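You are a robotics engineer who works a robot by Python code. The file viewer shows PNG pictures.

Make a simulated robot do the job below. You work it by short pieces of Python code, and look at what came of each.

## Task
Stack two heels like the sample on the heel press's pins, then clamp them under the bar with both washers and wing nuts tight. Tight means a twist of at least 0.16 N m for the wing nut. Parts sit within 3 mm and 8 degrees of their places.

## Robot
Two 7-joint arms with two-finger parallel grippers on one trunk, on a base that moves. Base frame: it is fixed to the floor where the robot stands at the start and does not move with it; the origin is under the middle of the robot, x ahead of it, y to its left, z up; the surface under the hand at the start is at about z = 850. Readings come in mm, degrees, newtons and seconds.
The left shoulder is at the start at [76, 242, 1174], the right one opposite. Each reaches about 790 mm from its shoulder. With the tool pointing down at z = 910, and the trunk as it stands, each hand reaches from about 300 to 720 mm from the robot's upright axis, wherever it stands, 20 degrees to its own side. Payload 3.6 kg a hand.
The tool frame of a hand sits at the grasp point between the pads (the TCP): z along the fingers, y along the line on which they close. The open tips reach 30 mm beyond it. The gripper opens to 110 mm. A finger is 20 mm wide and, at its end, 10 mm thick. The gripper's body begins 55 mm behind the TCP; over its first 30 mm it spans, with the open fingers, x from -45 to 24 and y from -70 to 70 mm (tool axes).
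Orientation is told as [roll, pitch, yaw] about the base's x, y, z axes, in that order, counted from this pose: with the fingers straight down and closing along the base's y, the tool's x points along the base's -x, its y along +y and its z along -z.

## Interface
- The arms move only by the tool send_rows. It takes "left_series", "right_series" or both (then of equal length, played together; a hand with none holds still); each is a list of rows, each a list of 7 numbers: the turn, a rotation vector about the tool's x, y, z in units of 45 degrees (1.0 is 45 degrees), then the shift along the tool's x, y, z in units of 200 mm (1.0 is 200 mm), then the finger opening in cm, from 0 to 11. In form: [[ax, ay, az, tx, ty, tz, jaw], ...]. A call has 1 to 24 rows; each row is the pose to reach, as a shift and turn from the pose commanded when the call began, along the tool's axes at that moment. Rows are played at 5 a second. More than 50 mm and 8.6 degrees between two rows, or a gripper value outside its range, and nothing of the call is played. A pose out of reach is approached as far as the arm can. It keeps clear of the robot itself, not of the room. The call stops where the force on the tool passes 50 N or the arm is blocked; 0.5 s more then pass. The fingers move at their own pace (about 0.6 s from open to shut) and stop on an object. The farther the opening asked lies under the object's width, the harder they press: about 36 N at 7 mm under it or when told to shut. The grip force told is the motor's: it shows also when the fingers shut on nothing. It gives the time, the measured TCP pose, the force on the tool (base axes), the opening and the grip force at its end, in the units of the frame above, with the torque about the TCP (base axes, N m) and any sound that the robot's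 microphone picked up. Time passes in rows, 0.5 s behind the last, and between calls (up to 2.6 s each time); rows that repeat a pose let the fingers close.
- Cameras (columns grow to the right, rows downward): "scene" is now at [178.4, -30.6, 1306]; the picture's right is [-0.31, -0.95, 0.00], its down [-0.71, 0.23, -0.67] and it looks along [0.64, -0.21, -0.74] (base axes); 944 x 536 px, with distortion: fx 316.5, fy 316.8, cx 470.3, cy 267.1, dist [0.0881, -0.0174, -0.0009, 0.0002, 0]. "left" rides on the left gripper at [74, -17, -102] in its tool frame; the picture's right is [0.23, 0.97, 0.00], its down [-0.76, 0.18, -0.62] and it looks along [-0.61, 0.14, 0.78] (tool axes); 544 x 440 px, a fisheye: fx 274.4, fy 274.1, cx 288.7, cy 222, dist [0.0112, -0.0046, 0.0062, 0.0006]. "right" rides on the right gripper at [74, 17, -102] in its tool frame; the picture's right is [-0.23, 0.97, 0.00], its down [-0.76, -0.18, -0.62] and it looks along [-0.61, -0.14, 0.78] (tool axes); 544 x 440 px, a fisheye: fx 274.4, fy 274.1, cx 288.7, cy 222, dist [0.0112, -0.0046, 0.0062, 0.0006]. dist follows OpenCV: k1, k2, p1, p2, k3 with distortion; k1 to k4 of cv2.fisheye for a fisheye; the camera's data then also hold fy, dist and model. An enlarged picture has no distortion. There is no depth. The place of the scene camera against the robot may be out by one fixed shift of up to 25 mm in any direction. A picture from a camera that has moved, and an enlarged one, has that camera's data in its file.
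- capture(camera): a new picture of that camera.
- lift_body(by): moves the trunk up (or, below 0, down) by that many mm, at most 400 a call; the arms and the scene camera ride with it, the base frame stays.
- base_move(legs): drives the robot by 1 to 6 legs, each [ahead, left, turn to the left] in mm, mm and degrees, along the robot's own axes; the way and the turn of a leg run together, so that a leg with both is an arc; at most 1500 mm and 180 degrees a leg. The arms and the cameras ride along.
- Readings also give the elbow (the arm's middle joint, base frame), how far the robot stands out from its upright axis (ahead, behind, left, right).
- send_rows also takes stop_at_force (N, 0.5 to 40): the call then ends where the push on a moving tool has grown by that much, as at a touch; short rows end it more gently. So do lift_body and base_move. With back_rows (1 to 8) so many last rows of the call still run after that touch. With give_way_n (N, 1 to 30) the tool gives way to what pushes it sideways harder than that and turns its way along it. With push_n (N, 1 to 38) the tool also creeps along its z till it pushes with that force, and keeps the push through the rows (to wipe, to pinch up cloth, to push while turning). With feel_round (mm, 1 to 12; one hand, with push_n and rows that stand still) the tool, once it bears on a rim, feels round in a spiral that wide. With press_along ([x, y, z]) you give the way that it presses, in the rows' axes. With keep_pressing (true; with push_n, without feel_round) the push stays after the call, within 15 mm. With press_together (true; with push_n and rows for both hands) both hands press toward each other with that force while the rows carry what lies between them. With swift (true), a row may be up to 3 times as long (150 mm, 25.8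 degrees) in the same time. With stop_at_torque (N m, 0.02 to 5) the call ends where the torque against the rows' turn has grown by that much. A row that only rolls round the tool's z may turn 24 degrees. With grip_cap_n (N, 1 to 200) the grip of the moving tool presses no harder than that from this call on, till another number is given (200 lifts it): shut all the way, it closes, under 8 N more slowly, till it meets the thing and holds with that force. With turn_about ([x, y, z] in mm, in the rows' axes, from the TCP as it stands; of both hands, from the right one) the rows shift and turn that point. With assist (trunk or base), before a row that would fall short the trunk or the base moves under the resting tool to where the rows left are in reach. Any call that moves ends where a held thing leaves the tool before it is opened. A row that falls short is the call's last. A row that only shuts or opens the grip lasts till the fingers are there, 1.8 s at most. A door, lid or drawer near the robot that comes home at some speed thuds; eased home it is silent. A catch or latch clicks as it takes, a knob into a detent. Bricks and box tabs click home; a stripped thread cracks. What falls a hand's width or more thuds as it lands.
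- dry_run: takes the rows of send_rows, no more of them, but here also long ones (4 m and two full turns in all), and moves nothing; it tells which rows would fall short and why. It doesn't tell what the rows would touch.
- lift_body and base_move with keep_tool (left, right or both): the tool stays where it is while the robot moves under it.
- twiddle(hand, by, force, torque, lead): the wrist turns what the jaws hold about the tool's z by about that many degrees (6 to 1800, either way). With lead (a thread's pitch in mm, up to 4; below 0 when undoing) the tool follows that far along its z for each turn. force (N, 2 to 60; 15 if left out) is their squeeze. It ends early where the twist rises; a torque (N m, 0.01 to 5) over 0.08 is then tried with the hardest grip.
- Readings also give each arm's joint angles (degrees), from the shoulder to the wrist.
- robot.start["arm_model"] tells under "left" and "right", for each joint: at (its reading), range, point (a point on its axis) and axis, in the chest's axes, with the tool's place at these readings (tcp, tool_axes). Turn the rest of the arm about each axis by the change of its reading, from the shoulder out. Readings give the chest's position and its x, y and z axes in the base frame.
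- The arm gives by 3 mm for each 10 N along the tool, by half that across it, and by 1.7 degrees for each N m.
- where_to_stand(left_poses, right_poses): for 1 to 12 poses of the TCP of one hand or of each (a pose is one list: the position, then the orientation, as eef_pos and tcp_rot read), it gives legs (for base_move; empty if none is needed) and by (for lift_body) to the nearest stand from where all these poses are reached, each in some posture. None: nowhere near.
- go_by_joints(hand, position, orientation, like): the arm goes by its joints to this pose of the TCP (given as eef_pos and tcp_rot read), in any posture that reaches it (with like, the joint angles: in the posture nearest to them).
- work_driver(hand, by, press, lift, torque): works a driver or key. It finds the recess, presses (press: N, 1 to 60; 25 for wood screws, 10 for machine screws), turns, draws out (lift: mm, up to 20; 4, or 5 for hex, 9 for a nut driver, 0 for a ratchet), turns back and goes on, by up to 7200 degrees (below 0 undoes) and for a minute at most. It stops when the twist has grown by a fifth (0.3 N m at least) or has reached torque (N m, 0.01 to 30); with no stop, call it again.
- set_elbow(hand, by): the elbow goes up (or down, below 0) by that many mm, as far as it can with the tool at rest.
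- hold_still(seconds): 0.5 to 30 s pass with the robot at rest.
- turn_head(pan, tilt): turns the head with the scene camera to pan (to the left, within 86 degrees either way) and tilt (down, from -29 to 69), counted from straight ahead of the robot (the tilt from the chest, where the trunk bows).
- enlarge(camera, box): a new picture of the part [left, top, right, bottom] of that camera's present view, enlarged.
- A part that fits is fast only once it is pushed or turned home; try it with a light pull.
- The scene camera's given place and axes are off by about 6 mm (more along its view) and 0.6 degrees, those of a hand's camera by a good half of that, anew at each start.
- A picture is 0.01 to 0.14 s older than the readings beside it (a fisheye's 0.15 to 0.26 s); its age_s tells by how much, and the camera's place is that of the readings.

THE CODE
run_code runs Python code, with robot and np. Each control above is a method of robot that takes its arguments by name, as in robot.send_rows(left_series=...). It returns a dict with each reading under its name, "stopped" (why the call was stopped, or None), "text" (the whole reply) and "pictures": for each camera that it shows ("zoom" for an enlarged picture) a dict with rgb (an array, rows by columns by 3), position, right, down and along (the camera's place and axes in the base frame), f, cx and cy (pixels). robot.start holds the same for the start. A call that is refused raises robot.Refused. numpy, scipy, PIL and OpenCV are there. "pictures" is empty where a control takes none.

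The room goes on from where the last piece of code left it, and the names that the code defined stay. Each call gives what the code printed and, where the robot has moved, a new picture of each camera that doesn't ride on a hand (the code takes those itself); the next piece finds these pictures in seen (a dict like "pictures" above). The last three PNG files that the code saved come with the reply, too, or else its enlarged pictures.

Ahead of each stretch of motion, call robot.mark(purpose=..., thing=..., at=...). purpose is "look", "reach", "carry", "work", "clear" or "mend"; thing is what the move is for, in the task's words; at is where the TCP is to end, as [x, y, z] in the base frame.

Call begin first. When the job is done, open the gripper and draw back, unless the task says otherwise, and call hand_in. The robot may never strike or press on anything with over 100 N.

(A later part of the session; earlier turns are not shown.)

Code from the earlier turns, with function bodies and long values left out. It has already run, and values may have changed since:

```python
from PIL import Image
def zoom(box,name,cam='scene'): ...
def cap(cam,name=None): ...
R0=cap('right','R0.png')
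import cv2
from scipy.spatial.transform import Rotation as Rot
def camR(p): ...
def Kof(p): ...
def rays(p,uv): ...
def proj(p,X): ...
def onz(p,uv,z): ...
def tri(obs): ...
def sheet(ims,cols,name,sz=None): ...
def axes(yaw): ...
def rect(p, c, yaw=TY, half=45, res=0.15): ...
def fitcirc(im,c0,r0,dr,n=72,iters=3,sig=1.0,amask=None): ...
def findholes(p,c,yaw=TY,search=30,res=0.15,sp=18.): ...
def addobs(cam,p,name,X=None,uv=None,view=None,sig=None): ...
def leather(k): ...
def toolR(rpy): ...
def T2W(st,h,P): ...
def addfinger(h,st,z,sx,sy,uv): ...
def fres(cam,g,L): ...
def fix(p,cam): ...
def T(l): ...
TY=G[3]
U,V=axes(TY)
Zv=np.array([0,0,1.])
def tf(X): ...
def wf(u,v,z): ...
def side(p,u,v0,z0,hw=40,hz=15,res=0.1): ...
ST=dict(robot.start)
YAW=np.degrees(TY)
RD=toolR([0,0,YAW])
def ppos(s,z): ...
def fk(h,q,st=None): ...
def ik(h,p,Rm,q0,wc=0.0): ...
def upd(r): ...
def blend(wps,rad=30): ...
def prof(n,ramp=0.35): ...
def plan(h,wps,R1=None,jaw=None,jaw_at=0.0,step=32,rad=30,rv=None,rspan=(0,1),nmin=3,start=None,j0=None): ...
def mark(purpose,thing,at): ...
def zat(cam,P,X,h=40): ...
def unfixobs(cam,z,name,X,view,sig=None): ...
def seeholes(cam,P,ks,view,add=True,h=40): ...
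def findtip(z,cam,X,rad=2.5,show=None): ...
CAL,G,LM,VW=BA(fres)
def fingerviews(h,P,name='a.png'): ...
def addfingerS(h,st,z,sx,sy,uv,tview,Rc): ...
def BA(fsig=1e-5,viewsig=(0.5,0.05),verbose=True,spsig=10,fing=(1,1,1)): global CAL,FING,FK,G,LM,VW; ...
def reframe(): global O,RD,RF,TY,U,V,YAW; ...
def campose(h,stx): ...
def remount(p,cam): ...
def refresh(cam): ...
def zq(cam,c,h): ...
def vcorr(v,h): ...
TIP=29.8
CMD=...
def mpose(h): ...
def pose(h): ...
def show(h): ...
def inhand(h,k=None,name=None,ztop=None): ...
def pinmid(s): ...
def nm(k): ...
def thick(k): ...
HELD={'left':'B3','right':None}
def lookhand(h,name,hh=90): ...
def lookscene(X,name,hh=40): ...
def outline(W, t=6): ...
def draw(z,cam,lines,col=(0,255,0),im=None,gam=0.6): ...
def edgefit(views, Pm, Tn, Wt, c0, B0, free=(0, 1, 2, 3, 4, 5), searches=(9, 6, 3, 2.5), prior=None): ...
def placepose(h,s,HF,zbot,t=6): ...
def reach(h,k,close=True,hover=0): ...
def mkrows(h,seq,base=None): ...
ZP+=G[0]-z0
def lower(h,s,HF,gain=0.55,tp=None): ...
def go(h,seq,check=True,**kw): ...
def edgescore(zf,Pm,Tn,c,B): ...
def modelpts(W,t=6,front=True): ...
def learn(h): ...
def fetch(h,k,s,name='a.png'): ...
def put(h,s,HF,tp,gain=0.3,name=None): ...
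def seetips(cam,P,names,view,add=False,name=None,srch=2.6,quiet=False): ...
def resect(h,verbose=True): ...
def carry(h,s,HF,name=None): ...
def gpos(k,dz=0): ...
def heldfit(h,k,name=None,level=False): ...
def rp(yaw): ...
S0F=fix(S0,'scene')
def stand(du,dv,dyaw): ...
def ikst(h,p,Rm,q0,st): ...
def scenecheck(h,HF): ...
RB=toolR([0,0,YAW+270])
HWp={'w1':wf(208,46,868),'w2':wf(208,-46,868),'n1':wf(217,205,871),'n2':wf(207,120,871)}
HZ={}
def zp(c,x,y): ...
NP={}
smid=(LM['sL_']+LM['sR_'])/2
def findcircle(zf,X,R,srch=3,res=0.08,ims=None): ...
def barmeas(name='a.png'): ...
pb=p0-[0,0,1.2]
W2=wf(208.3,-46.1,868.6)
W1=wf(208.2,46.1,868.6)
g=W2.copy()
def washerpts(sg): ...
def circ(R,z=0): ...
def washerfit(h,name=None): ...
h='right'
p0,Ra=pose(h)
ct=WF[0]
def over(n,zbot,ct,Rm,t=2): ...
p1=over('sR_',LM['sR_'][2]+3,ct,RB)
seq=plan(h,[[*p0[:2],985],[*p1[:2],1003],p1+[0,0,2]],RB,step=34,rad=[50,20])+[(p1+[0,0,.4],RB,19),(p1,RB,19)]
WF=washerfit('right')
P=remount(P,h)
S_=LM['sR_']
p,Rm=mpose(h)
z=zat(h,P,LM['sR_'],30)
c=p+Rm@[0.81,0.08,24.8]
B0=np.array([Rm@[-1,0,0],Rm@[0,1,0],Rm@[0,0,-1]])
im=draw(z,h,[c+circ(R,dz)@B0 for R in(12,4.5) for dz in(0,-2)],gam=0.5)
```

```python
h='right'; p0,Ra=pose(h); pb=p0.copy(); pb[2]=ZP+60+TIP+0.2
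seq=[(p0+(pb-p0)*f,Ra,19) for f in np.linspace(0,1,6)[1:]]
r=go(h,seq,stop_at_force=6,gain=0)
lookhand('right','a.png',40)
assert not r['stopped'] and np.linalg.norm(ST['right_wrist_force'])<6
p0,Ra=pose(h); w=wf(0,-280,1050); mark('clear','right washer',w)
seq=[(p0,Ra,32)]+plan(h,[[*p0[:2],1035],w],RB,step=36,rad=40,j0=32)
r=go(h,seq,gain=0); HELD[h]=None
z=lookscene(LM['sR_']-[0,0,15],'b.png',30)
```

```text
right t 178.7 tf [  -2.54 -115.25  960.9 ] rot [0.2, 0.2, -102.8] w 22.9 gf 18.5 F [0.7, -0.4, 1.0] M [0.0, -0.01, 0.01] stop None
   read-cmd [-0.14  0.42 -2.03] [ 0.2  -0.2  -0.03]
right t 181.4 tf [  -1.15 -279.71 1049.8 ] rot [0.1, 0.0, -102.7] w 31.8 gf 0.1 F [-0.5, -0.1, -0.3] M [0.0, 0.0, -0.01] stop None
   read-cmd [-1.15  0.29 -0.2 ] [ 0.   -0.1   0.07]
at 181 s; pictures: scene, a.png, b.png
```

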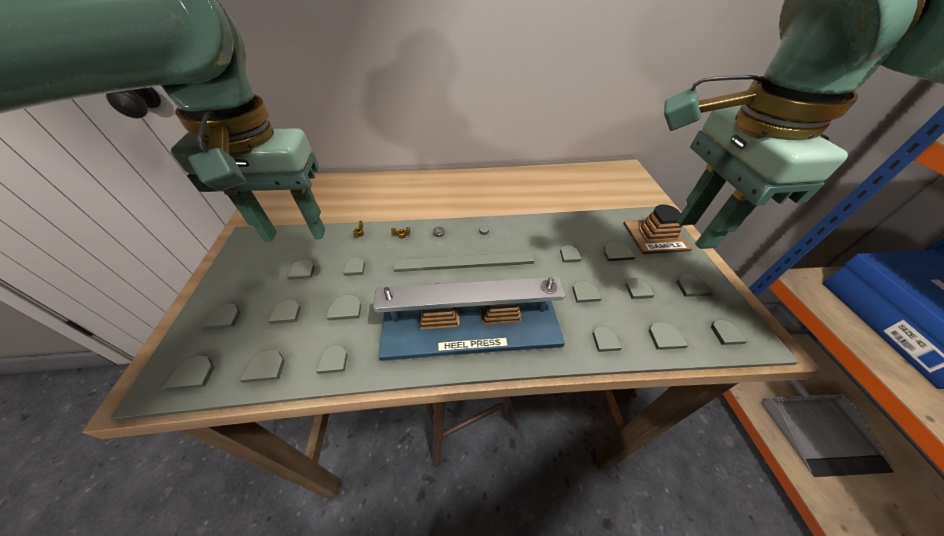

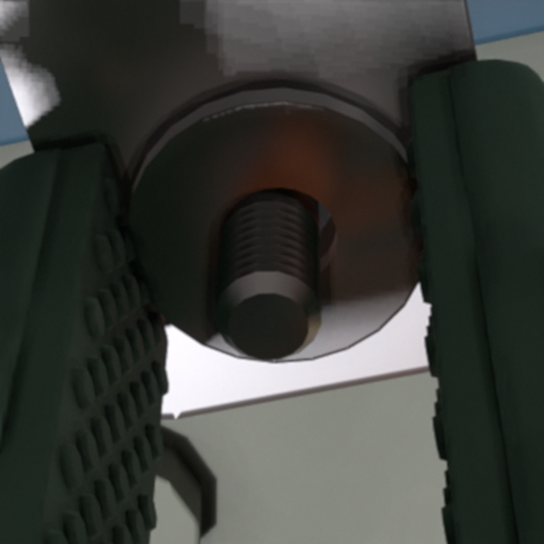

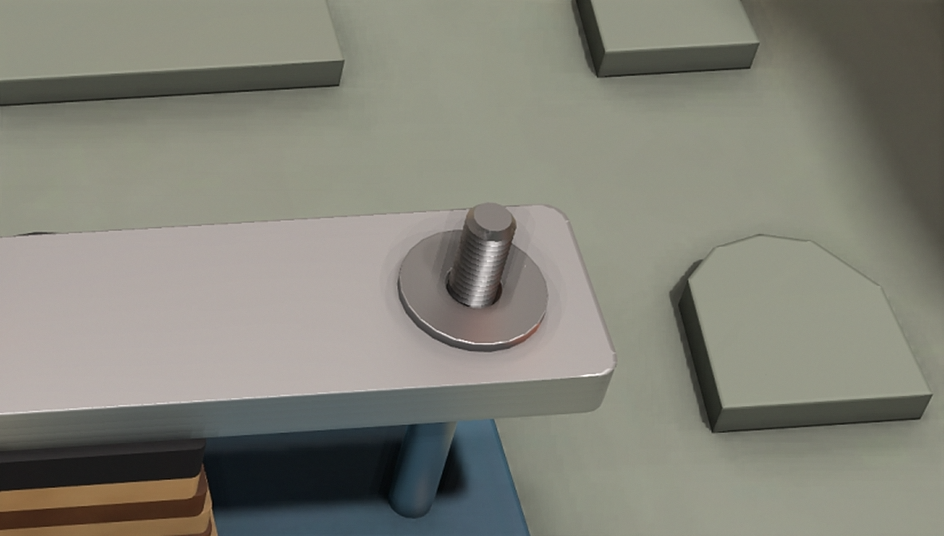

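```python
R0F=fix(R0,'right')
X,e=tri([(S0F,(912,348)),(R0F,(27,130))]); print('bin label',tf(X),e)
X2,e=tri([(S0F,(772,277)),(R0F,(78,183))]); print('shelf corner',tf(X2),e)
print('elbows',tf(ST['left_elbow']),tf(ST['right_elbow']),ST['stands out'],ST['robot x, y, heading'])
Rz=Rot.from_euler('z',-12.9,degrees=True).as_matrix(); b=np.array([*ST['robot x, y, heading'][:2],0])
for k in('left_elbow','right_elbow','left_eef_pos','right_eef_pos'): print(k,tf(b+105*U+15*V+Rz@(np.array(ST[k])-b)))
print('door',tf(onz(S0F,[(80,355),(0,375)],0)))
Image.fromarray(refresh('right')['rgb']).save('a.png')
```

```text
bin label [  19.61 -988.83  608.15] [7.33 7.33]
shelf corner [ 249.49 -858.89  590.26] [2.26 2.26]
elbows [-176.55  397.16 1222.5 ] [-207.36 -478.22 1193.9 ] [627.0, 282.0, 372.0, 610.0] [2.4, 1.7, 0.1]
left_elbow [   4.75  335.35 1222.5 ]
right_elbow [-220.71 -511.05 1193.9 ]
left_eef_pos [ 198.48  119.13 1028.9 ]
right_eef_pos [  24.62 -363.59 1049.8 ]
door [[ 526.83 1558.5     0.  ]
 [ 465.39 1788.96    0.  ]]
at 181 s; pictures: a.png
```

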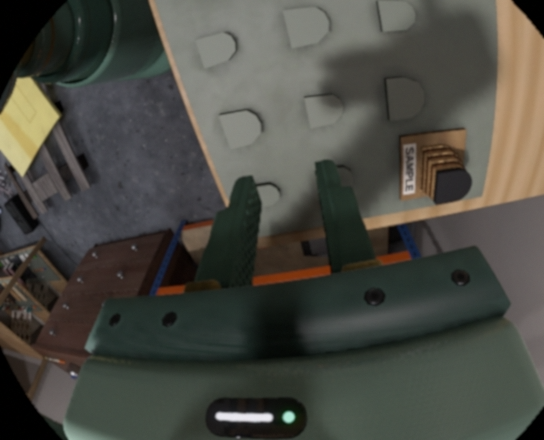

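```python
mark('reach','left washer',[*W1[:2],895])
r=upd(robot.base_move(legs=[[106,3,-12.9]])); print(r['text'])
for h in('left','right'): CMD[h]=mpose(h); show(h)
S=refresh('scene'); o=seetips('scene',S,['sL_','sR_'],'x',srch=3.5,name='a.png')
Image.fromarray(refresh('left')['rgb']).save('b.png')
```

```text
time_s: 183.5
left_eef_pos: [683.4, -53.0, 1029.6]
left_tcp_rot: [-0.2, -0.2, -25.6]
left_wrist_force: [0.1, 1.1, 0.8]
left_moment: [-0.01, -0.03, 0.03]
left_width: 50.7
left_grip_force: 0.0
left_joint angles: [108.1, 16.5, -97.2, 71.1, 134.0, -107.2, 75.4]
left_elbow: [542.9, 200.4, 1221.1]
right_eef_pos: [408.8, -486.8, 1049.9]
right_tcp_rot: [0.2, 0.0, -115.6]
right_wrist_force: [0.3, 0.8, -0.7]
right_moment: [0.01, -0.01, 0.03]
right_width: 31.8
right_grip_force: 0.0
right_joint angles: [109.5, 80.2, -89.4, 116.3, -126.1, 122.8, -83.2]
right_elbow: [139.0, -571.7, 1192.9]
trunk travel left (down, up): [-293.0, 471.0]
robot x, y, heading: [106.6, -7.3, -12.9]
stands out: [626.0, 306.0, 372.0, 609.0]
chest position: [159.7, -21.2, 1179.6]
chest axes: [[0.9631, -0.2203, -0.1543], [0.223, 0.9748, 0.0], [0.1505, -0.0344, 0.988]]
head pan, tilt: [-17.8, 47.8]
left t 183.5 tf [ 198.14  118.51 1029.6 ] rot [-0.2, -0.2, -25.6] w 50.7 gf 0.0 F [0.1, 1.1, 0.8] M [-0.01, -0.03, 0.03] stop None
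right t 183.5 tf [  26.25 -365.27 1049.9 ] rot [0.2, 0.0, -115.6] w 31.8 gf 0.0 F [0.3, 0.8, -0.7] M [0.01, -0.01, 0.03] stop None
sL_ [-0.59 -1.22] 3.01 0.03 True
sR_ [-0.7  -1.63] 3.03 0.045 True
at 183 s; pictures: scene, a.png, b.png
```

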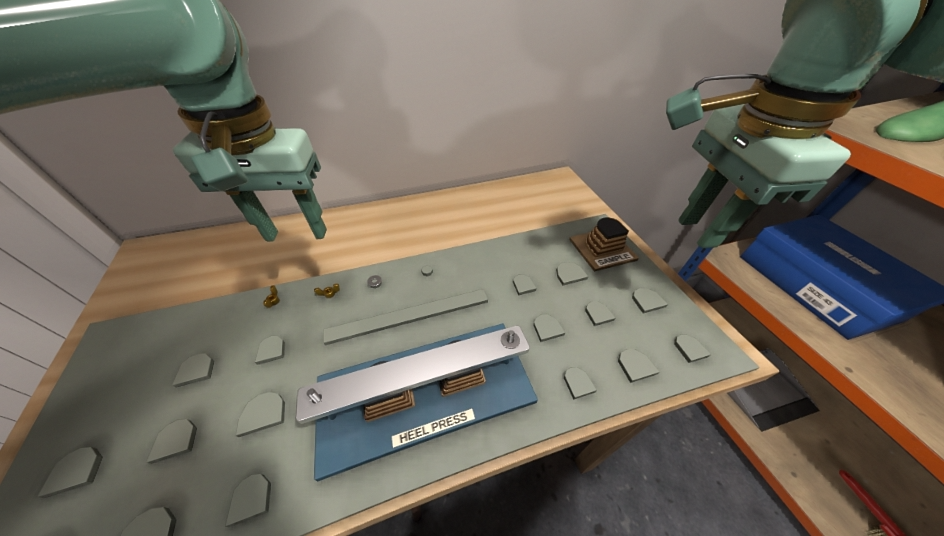

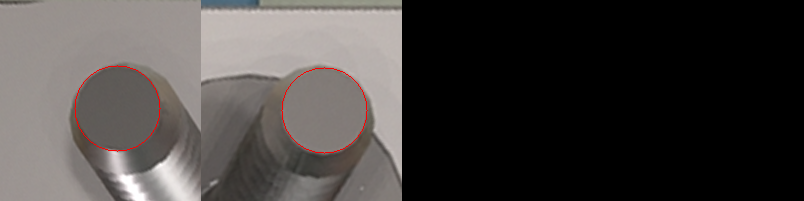

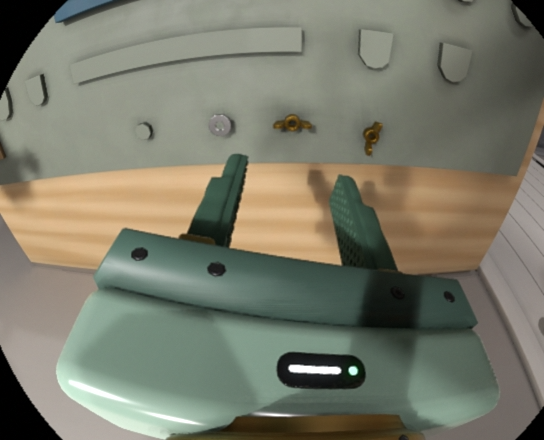

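```python
PL2=refresh('left'); PS2=refresh('scene'); ims=[]; HZ2={}
tg={'w1':(W1,12),'n2':(np.array([*NP['n2','hub'][:2],869.0]),7.75),'n1':(np.array([*NP['n1','hub'][:2],869.0]),7.75)}
for cam,P in (('left',PL2),('scene',PS2)):
    for n,(X,R) in tg.items():
        z=zat(cam,P,X,30); HZ2[n,cam]=z; Y,r_,e=findcircle(fix(z,cam),X,R if n=='w1' else 4.2,srch=3.5,ims=ims); print(cam,n,tf(Y),tf(Y)-tf(X),round(r_,2),round(e,3))
sheet(ims,3,'a.png')
ims=[]
for n in('n2','n1'):
    im,back=rect(fix(HZ2[n,'left'],'left'),np.array([*tg[n][0][:2],878.5]),TY,half=25,res=0.1); ims.append((255*(im/255.)**0.7).astype(np.uint8))
sheet(ims,2,'b.png')
```

```text
left w1 [207.11  45.84 868.6 ] [-1.09 -0.26  0.  ] 11.97 0.07
left n2 [207.36 120.87 869.  ] [-0.5   0.07  0.  ] 4.36 0.032
left n1 [219.05 205.59 869.  ] [-1.19  0.33  0.  ] 4.36 0.027
scene w1 [206.57  44.48 868.6 ] [-1.63 -1.62  0.  ] 12.0 0.04
scene n2 [207.03 119.36 869.  ] [-0.84 -1.44  0.  ] 4.27 0.053
scene n1 [218.58 203.81 869.  ] [-1.67 -1.44  0.  ] 4.21 0.044
at 183 s; pictures: a.png, b.png
```

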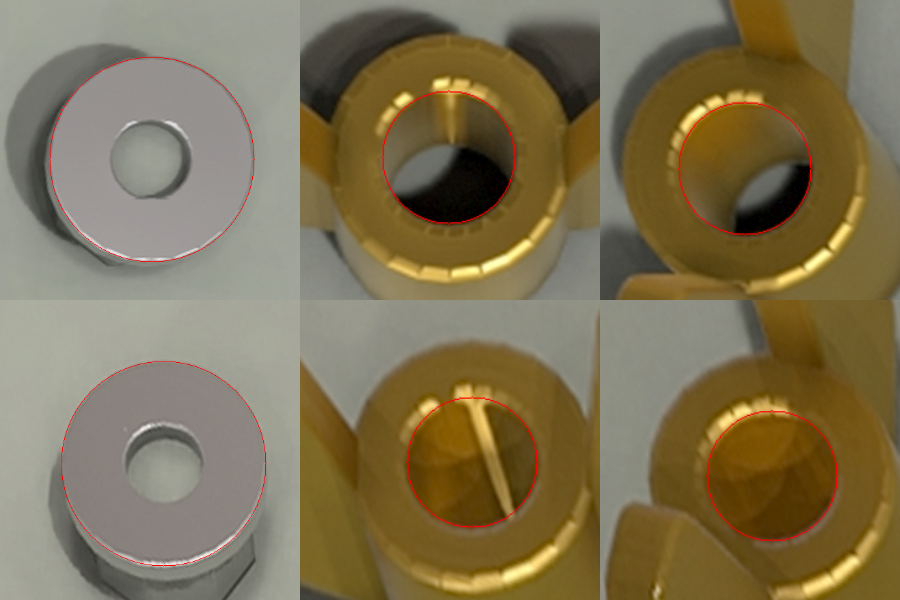

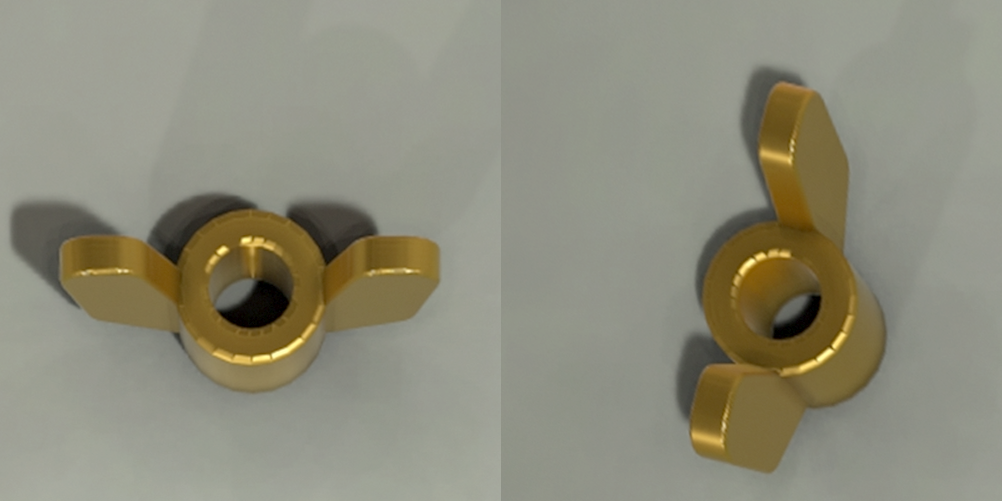

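```python
h='left'; CMD[h]=(mpose(h)[0]+0.9*U,mpose(h)[1])
g=W1.copy(); g[2]=868.6-2-1.0+TIP
mark('reach','left washer',g)
seq=plan(h,[[*g[:2],965],g],RD,step=30,rad=45,jaw=34,jaw_at=0.2,rspan=(0,0.8))+[(g,RD,34),(g,RD,18)]
r=go(h,seq,gain=0); HELD[h]='w1'
def washerpts(sg):
    Pm=[];Tn=[]
    for R,n,dz,sel in((11.95,40,0,lambda b:abs(np.sin(b))<0.93),(4.5,24,0,lambda b:True),(11.95,40,-2,lambda b:np.cos(b)<-0.6),(4.5,24,-2,lambda b:np.cos(b)>0.5)):
        for b in np.linspace(0,2*np.pi,n,endpoint=False):
            if sel(b): Pm.append([R*np.cos(b),R*np.sin(b),dz]); Tn.append([-np.sin(b),np.cos(b),0])
    return np.array(Pm),np.array(Tn),np.ones(len(Pm))
def washerfit(h,name=None,c0=None):
    P=refresh(h); p,Rm=mpose(h); c=p+Rm@(np.array([0,0,TIP-3.5]) if c0 is None else c0); z=zat(h,P,c,45); zf=fix(z,h)
    B0=np.array([Rm@[-1,0,0],Rm@[0,1,0],Rm@[0,0,-1]]); M=washerpts(1); best=None
    for dx in((-2,-1.3,-.6,0,.6,1.3,2) if c0 is None else (0,-.5,.5)):
        o=edgefit([zf],*M,c+dx*B0[0],B0,free=(0,1,2,3,4),prior=[30,1,3,0.5,3,1],searches=(5,3,2.5)); s=edgescore(zf,M[0],M[1],o[0],o[1])
        if best is None or s>best[0]: best=(s,o)
    c,B,x,e=best[1]; ct=Rm.T@(c-p); print('washer in tool',ct,'tilt',Rot.from_matrix(B0@B.T).as_rotvec(degrees=True),'res',e,'score %.2f'%best[0])
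    if name: Image.fromarray(draw(z,h,[c+circ(R,dz)@B for R in(12,4.5) for dz in (0,-2)])).save(name)
    return ct,B@Rm
WF=washerfit('left','a.png')
```

```text
left t 186.1 tf [207.4   44.63 894.3 ] rot [0.1, -0.2, -12.9] w 23.0 gf 21.1 F [0.7, 0.1, -0.6] M [0.03, 0.0, 0.02] stop None
   read-cmd [-0.8  -1.47 -1.1 ] [ 0.1  -0.2  -0.13]
washer in tool [-0.26 -0.22 25.67] tilt [-0.05  0.27 -0.  ] res [0.3  1.17] score 0.44
at 186 s; pictures: scene, a.png
```

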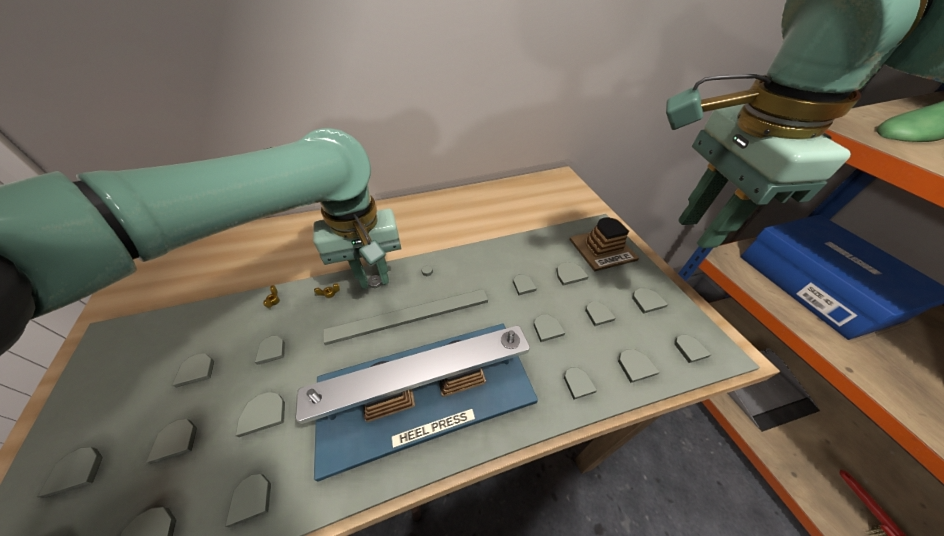

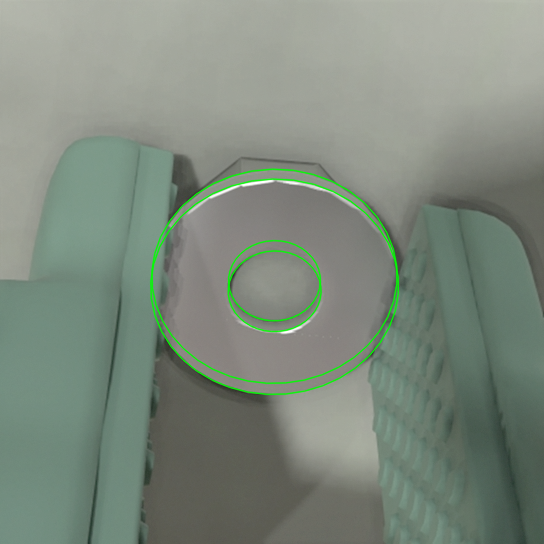

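```python
h='left'; p0,Ra=pose(h); ct=WF[0]
p1=over('sL_',LM['sL_'][2]+3.5,ct,RD)
mark('carry','left washer onto the left stud',over('sL_',ZP+60+3,ct,RD))
seq=plan(h,[[*p0[:2],985],[*p1[:2],1003],p1+[0,0,2]],RD,step=34,rad=[50,20])+[(p1+[0,0,.4],RD,18),(p1,RD,18)]
r=go(h,seq,gain=0)
WF2=washerfit('left',c0=WF[0])
def throughview(h,n,ct,name,extra=()):
    P=refresh(h); read=list(ST[h+'_eef_pos']); ST[h+'_eef_pos']=list(CMD[h][0]); P=remount(P,h)
    z=zat(h,P,LM[n],30); S_=LM[n]; p,Rm=mpose(h); c=p+Rm@ct; B0=np.array([Rm@[-1,0,0],Rm@[0,1,0],Rm@[0,0,-1]])
    im=draw(z,h,[S_+circ(3.0),S_+circ(4,-1),S_+circ(4,-17.8)],gam=0.6); im=draw(z,h,[c+l@B0 for l in extra],col=(255,0,0),im=im)
    Image.fromarray(np.hstack([(255*(z['rgb']/255.)**0.6).astype(np.uint8),im])).save(name); ST[h+'_eef_pos']=read; return z
z=throughview(h,'sL_',ct,'a.png',[circ(4.5),circ(12)])
tp=resect('left')
zz=lookscene(LM['sL_'],'b.png',30)
```

```text
left t 189.2 tf [ -2.88 115.08 983.5 ] rot [0.1, 0.1, -12.8] w 23.0 gf 20.9 F [0.1, -0.5, -0.3] M [0.02, -0.02, 0.01] stop None
   read-cmd [0.15 0.01 1.48] [ 0.1   0.1  -0.03]
washer in tool [-0.93 -0.01 26.78] tilt [ 0.12 -0.71 -0.  ] res [0.3  0.72] score 0.49
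Traceback (most recent call last):
  File "code84", line 14, in <module>
    tp=resect('left')
  File "code55", line 19, in resect
    s=least_squares(lambda x:np.r_[A@x-b,x*0.1],np.zeros(3),loss='cauchy',f_scale=0.4)
  File "code55", line 19, in <lambda>
    s=least_squares(lambda x:np.r_[A@x-b,x*0.1],np.zeros(3),loss='cauchy',f_scale=0.4)
                                   ~^~
ValueError: matmul: Input operand 1 has a mismatch in its core dimension 0, with gufunc signature (n?,k),(k,m?)->(n?,m?) (size 3 is different from 0)
at 189 s; pictures: scene, a.png
```

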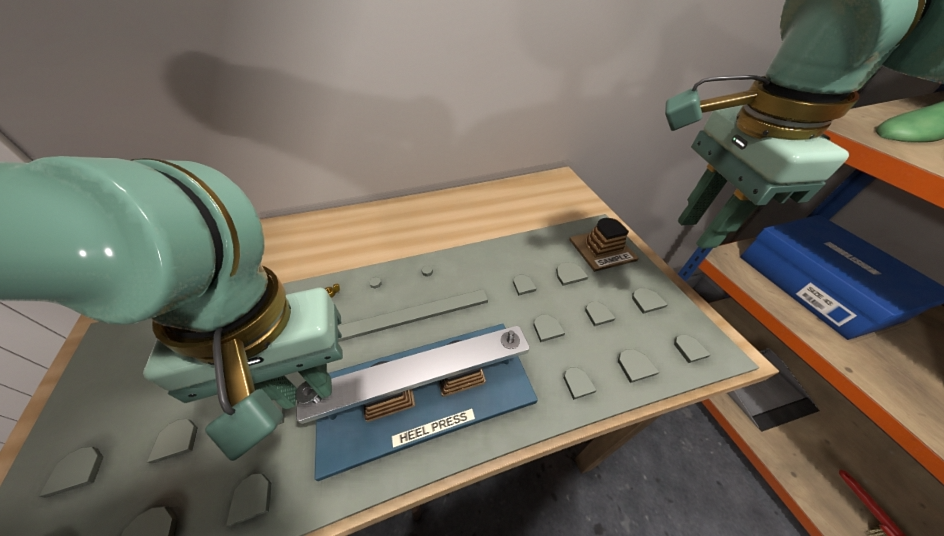

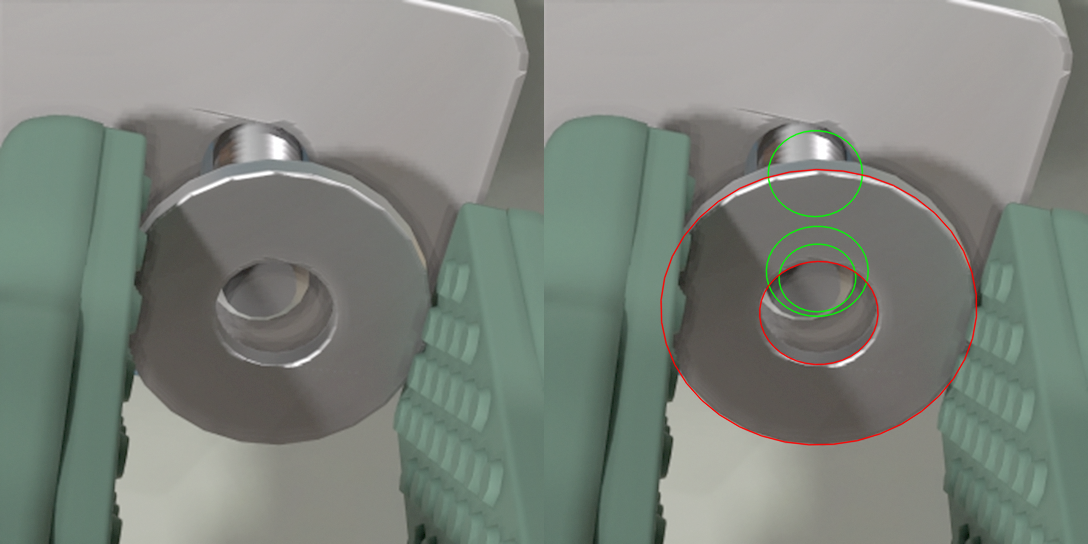

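```python
h='left'; refresh(h); CMD[h]=(CMD[h][0]+1.05*V,CMD[h][1])
pa=over('sL_',LM['sL_'][2]+1.5,ct,RD); pb=pa.copy(); pb[2]=ZP+60+TIP+0.3
seq=[(pa,RD,18)]+[(pa+(pb-pa)*f,RD,18) for f in np.linspace(0,1,5)[1:]]
r=go(h,seq,stop_at_force=6,gain=0)
z=throughview(h,'sL_',ct,'a.png',[circ(4.5),circ(12)])
zz=lookscene(LM['sL_']-[0,0,12],'b.png',30)
```

```text
left t 190.6 tf [ -3.82 115.59 962.7 ] rot [0.1, 0.0, -12.8] w 23.0 gf 21.1 F [1.8, -0.9, 0.0] M [-0.01, -0.04, -0.07] stop None
   read-cmd [-0.79  0.51 -0.33] [ 0.1  -0.   -0.03]
at 191 s; pictures: scene, a.png, b.png
```

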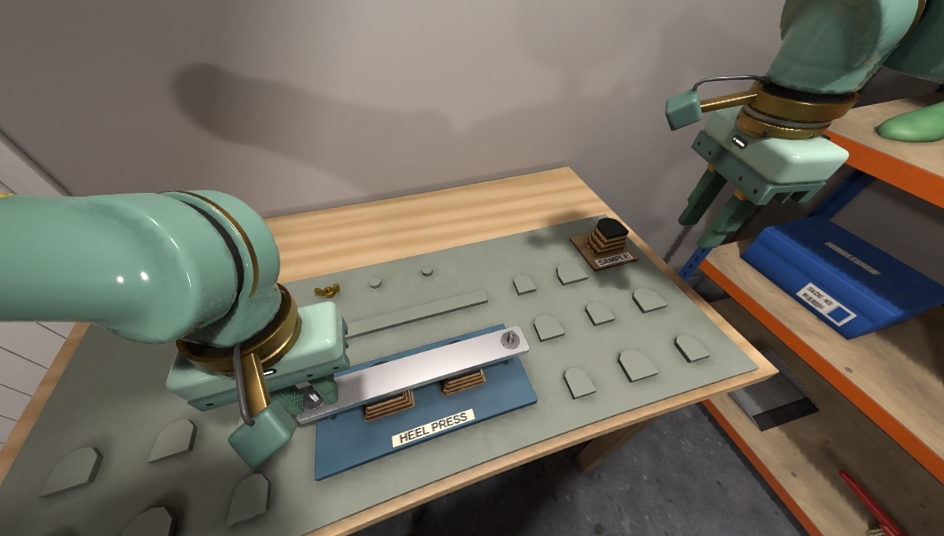

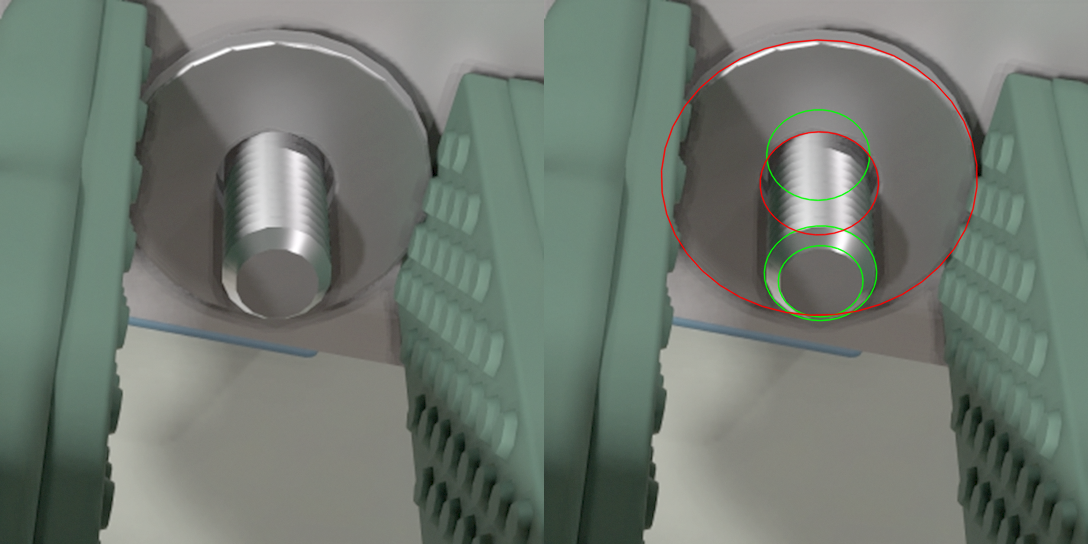

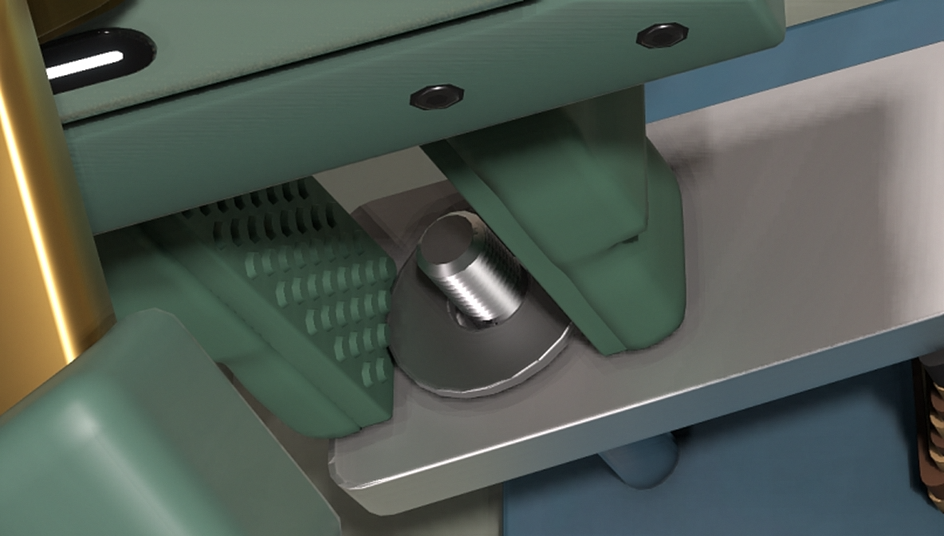

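```python
h='left'; p0,Ra=pose(h); print(ST['left_joint angles'])
N1=wf(220.0,205.3,869.0); N2=wf(208.1,120.8,869.0)
RN1=toolR([0,0,YAW-14.1]); g=N1.copy(); g[2]=859+2+TIP
mark('reach','first wing nut',g)
seq=[(p0,Ra,32)]+plan(h,[[*p0[:2],998],[*g[:2],975],g],RN1,step=34,rad=[22,50],j0=32,rspan=(0.15,0.8))+[(g,RN1,32),(g,RN1,9)]
r=go(h,seq,gain=0); HELD[h]='n1'
P=refresh(h); z=zat(h,P,T2W(ST,h,[0,0,20])[0],45); Image.fromarray((255*(z['rgb']/255.)**0.7).astype(np.uint8)).save('a.png')
zz=lookscene(LM['sL_']-[0,0,12],'b.png',30)
zz=lookscene(N1,'c.png',30)
```

```text
[110.8, 27.4, -107.2, 123.3, 118.8, -89.0, 120.2]
left t 195.0 tf [217.71 205.39 891.4 ] rot [-0.1, 0.2, -26.7] w 14.7 gf 31.7 F [0.0, -0.2, 0.2] M [-0.01, 0.0, 0.0] stop None
   read-cmd [-2.29  0.09  0.6 ] [-0.05  0.22  0.17]
at 195 s; pictures: scene, a.png, b.png, c.png
```

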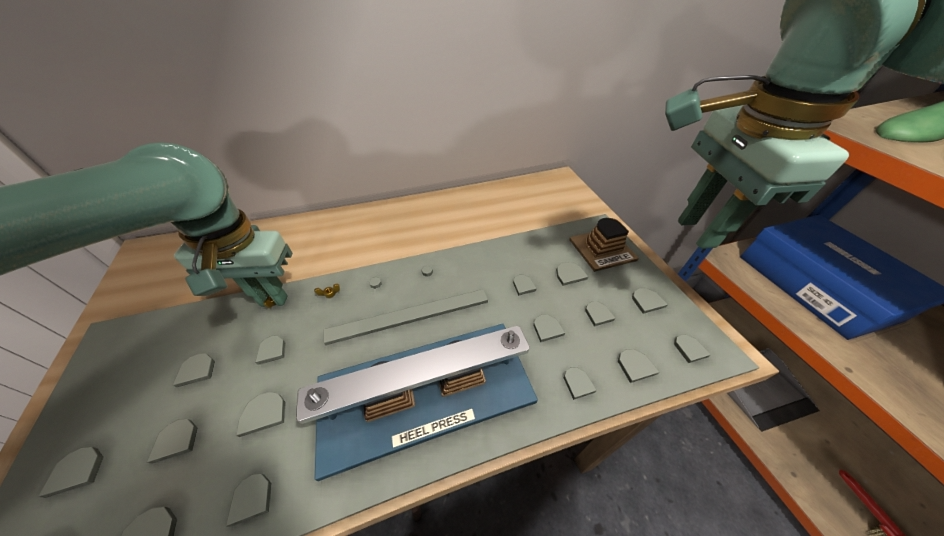

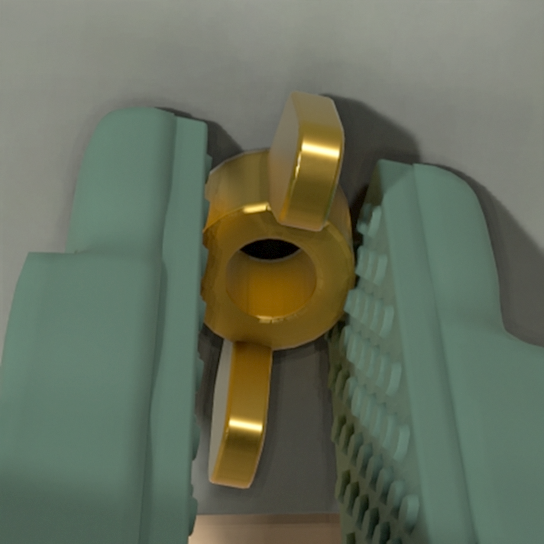

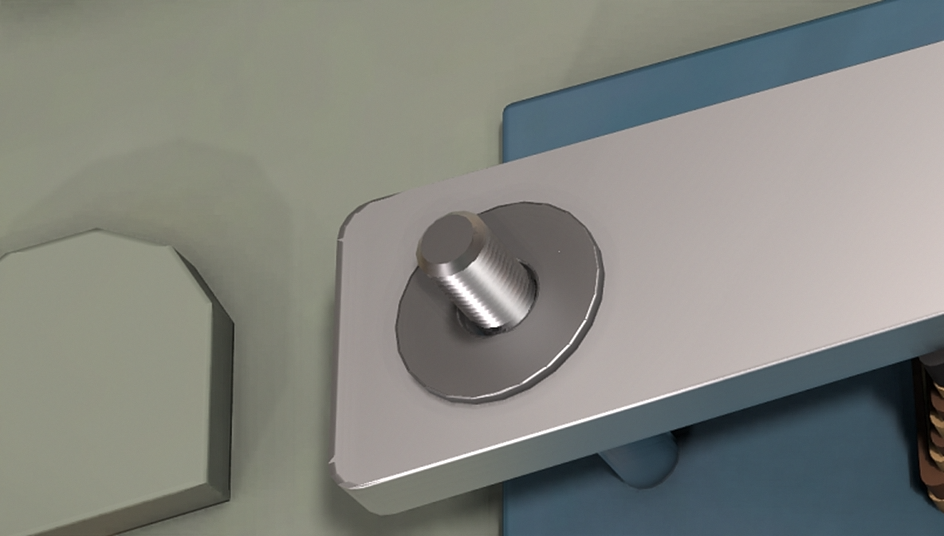

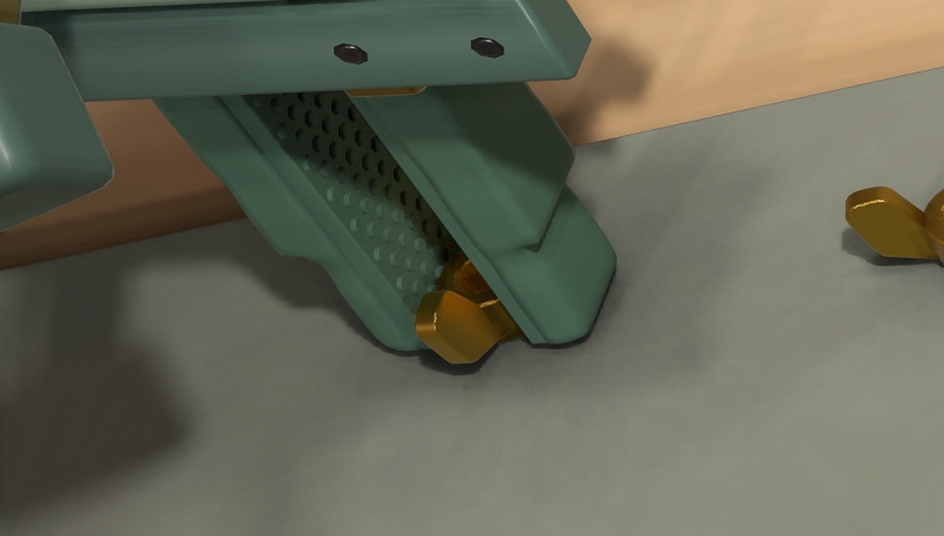

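```python
# nut frame: origin hub top centre, x along wings, z up
WP=np.array([[7.6,-9],[17,-5.2],[19,6.5],[18.6,8.3],[17.2,9.4],[12.3,9.4],[10.8,8.4],[7.6,0.5]])
def nutlines():
    L=[circ(4.33),circ(7.8),circ(7.8,-10)]
    for s in(-1,1):
        for y in(-1.8,1.8): L.append(np.c_[s*WP[:,0],0*WP[:,0]+y,WP[:,1]])
    return L
Bn=np.array([V,-U,Zv]); ims=[]
for z,cam,off in ((HZ['n2','scene'],'scene',-0.3*U),(HZ['n2','left'],'left',0.9*U+0.5*V),(HZ2['n2','left'],'left',-0.75*U),(HZ2['n2','scene'],'scene',-1.0*U-1.45*V)):
    zf=dict(z); c=proj(fix(z,cam),N2)[0].round().astype(int)
    zf['rgb']=cv2.resize(z['rgb'][c[1]-130:c[1]+130,c[0]-130:c[0]+130],None,fx=2,fy=2,interpolation=cv2.INTER_CUBIC); zf['f']=z['f']*2; zf['cx']=(z['cx']-c[0]+130)*2+.5; zf['cy']=(z['cy']-c[1]+130)*2+.5
    ims.append(draw(zf,cam,[N2+off+l@Bn for l in nutlines()]))
sheet(ims,2,'a.png')
```

```text
at 195 s; pictures: a.png
```

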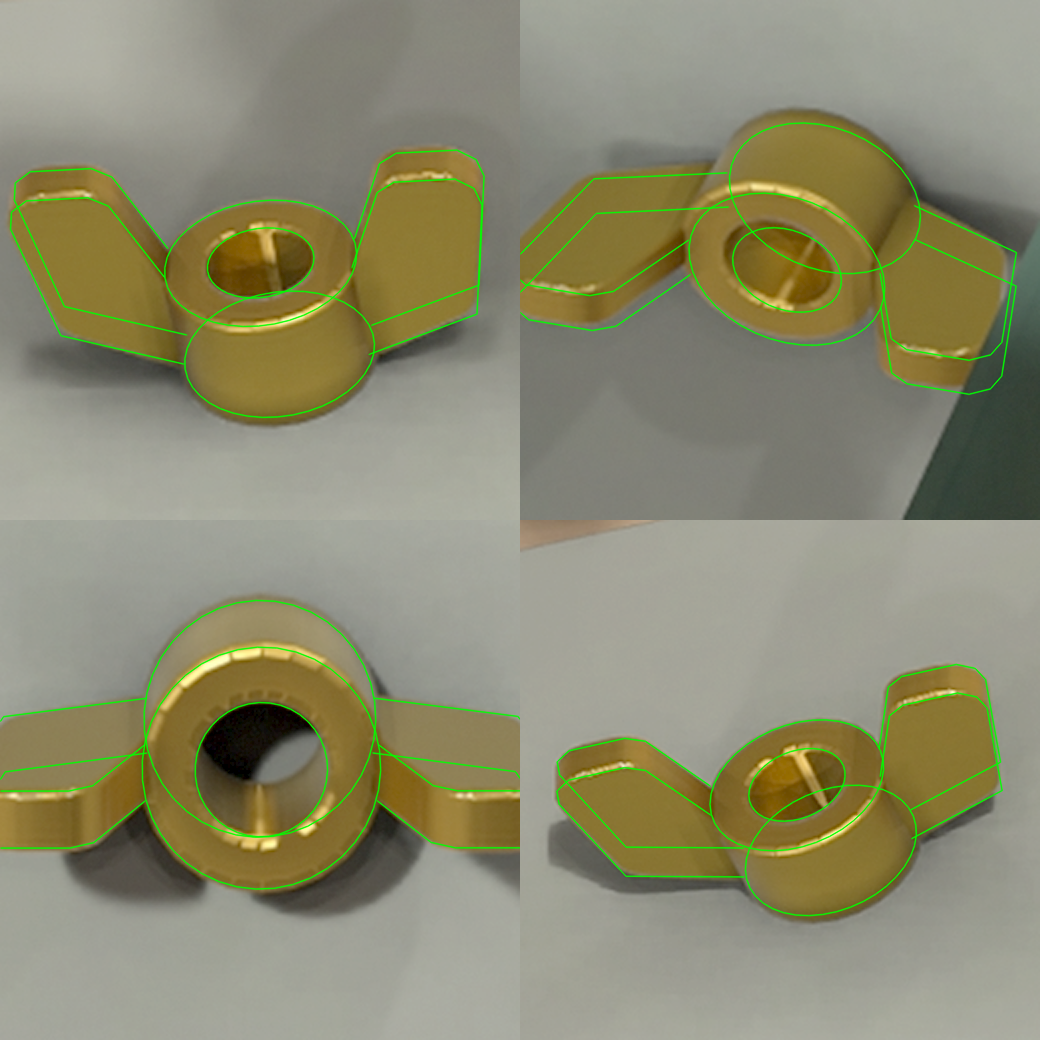

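```python
HH_=10.6
def nutlines():
    L=[circ(4.35),circ(7.9),circ(7.9,-HH_),circ(4.35,-HH_)]
    for s in(-1,1):
        for y in(-1.8,1.8): L.append(np.c_[s*WP[:,0],0*WP[:,0]+y,WP[:,1]])
    return L
def nutpts():
    # +x of the model points away from the camera
    Pm=[];Tn=[]
    for R,n,dz,sel in((4.35,28,0,lambda b:True),(7.9,48,0,lambda b:0.35<np.cos(b)<0.93),(7.9,48,-HH_,lambda b:-0.93<np.cos(b)<-0.55),(4.35,28,-HH_,lambda b:np.cos(b)>0.8)):
        for b in np.linspace(0,2*np.pi,n,endpoint=False):
            if sel(b): Pm.append([R*np.cos(b),R*np.sin(b),dz]); Tn.append([-np.sin(b),np.cos(b),0])
    for y in(-1,-.4,.4,1):
        for q in ([17.6,y,9.3],[-17,y,-5.2],[-11.8,y,9.2]): Pm.append(q); Tn.append([0,1,0])
    for x in(12.8,14.5,16.2):
        for s in(-1,1):
            for y in(-1.8,1.8): Pm.append([s*x,y,9.4]); Tn.append([1,0,0])
    return np.array(Pm,float),np.array(Tn,float),np.ones(len(Pm))
def nutfit(h,name=None,c0=None,zsig=1.0,psig=1.0):
    P=refresh(h); p,Rm=mpose(h); c=p+Rm@(np.array([0,0,21.6]) if c0 is None else c0); z=zat(h,P,c,45); zf=fix(z,h)
    B0=np.array([Rm@[-1,0,0],Rm@[0,1,0],Rm@[0,0,-1]]); M=nutpts(); best=None
    for dx in(-2,-1.3,-.6,0,.6,1.3,2):
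        o=edgefit([zf],*M,c+dx*B0[0],B0,prior=[30,1,zsig,0.5,psig,10],searches=(6,4,2.5)); s=edgescore(zf,M[0],M[1],o[0],o[1])
        if best is None or s>best[0]: best=(s,o)
    c,B,x,e=best[1]; ct=Rm.T@(c-p); print('nut top in tool',ct,'tilt',Rot.from_matrix(B0@B.T).as_rotvec(degrees=True),'res',e,'score %.2f'%best[0])
    if name: Image.fromarray(np.hstack([(255*(z['rgb']/255.)**0.6).astype(np.uint8),draw(z,h,[c+l@B for l in nutlines()])])).save(name)
    return ct,B@Rm
NF=nutfit('left','a.png',zsig=0.5,psig=0.2)
```

```text
nut top in tool [ 0.9  -0.36 19.2 ] tilt [0.15 0.99 0.06] res [0.23 1.17] score 0.45
at 195 s; pictures: a.png
```

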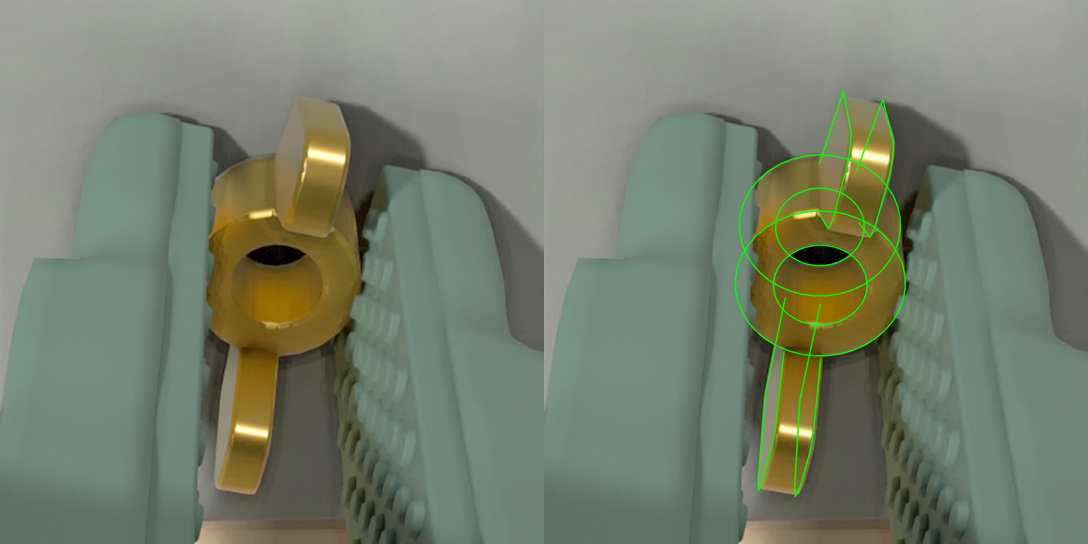

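```python
h='left'; p0,Ra=pose(h); ctn=np.array([-0.3,-0.2,21.2])
p1=over('sL_',LM['sL_'][2]+3.5,ctn,RN1,t=HH_)
mark('carry','first wing nut onto the left stud',over('sL_',LM['sL_'][2]-1,ctn,RN1,t=HH_))
seq=plan(h,[[*p0[:2],990],[*p1[:2],1006],p1+[0,0,2]],RN1,step=34,rad=[50,18])+[(p1+[0,0,.4],RN1,9),(p1,RN1,9)]
r=go(h,seq,gain=0)
NF2=nutfit('left',zsig=0.02,psig=2,c0=ctn)
z=throughview(h,'sL_',ctn,'a.png',nutlines())
def sceneover(n,ct,name,off):
    S=refresh('scene'); z=zat('scene',S,LM[n]+[0,0,5],26); p,Rm=CMD['left']; B0=np.array([Rm@[-1,0,0],Rm@[0,1,0],Rm@[0,0,-1]]); c=p+Rm@ct
    im=draw(z,'scene',[LM[n]+off+circ(3.0),LM[n]+off+circ(4,-1),LM[n]+off+circ(4,-15.8)],gam=0.6); im=draw(z,'scene',[c+off+l@B0 for l in nutlines()],col=(255,0,0),im=im)
    Image.fromarray(np.hstack([(255*(z['rgb']/255.)**0.6).astype(np.uint8)[:,200:744],im[:,200:744]])).save(name)
sceneover('sL_',ctn,'b.png',-0.6*U-1.2*V)
```

```text
left t 198.2 tf [ -5.17 114.77 985.8 ] rot [-0.1, 0.3, -26.7] w 14.7 gf 31.7 F [-0.4, 0.4, 0.2] M [-0.01, 0.0, 0.0] stop None
   read-cmd [-2.16 -0.35 -0.35] [-0.02  0.32  0.17]
nut top in tool [-0.4  -0.04 21.2 ] tilt [ 0.    1.65 -0.1 ] res [0.22 1.3 ] score 0.48
at 198 s; pictures: scene, a.png, b.png
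```

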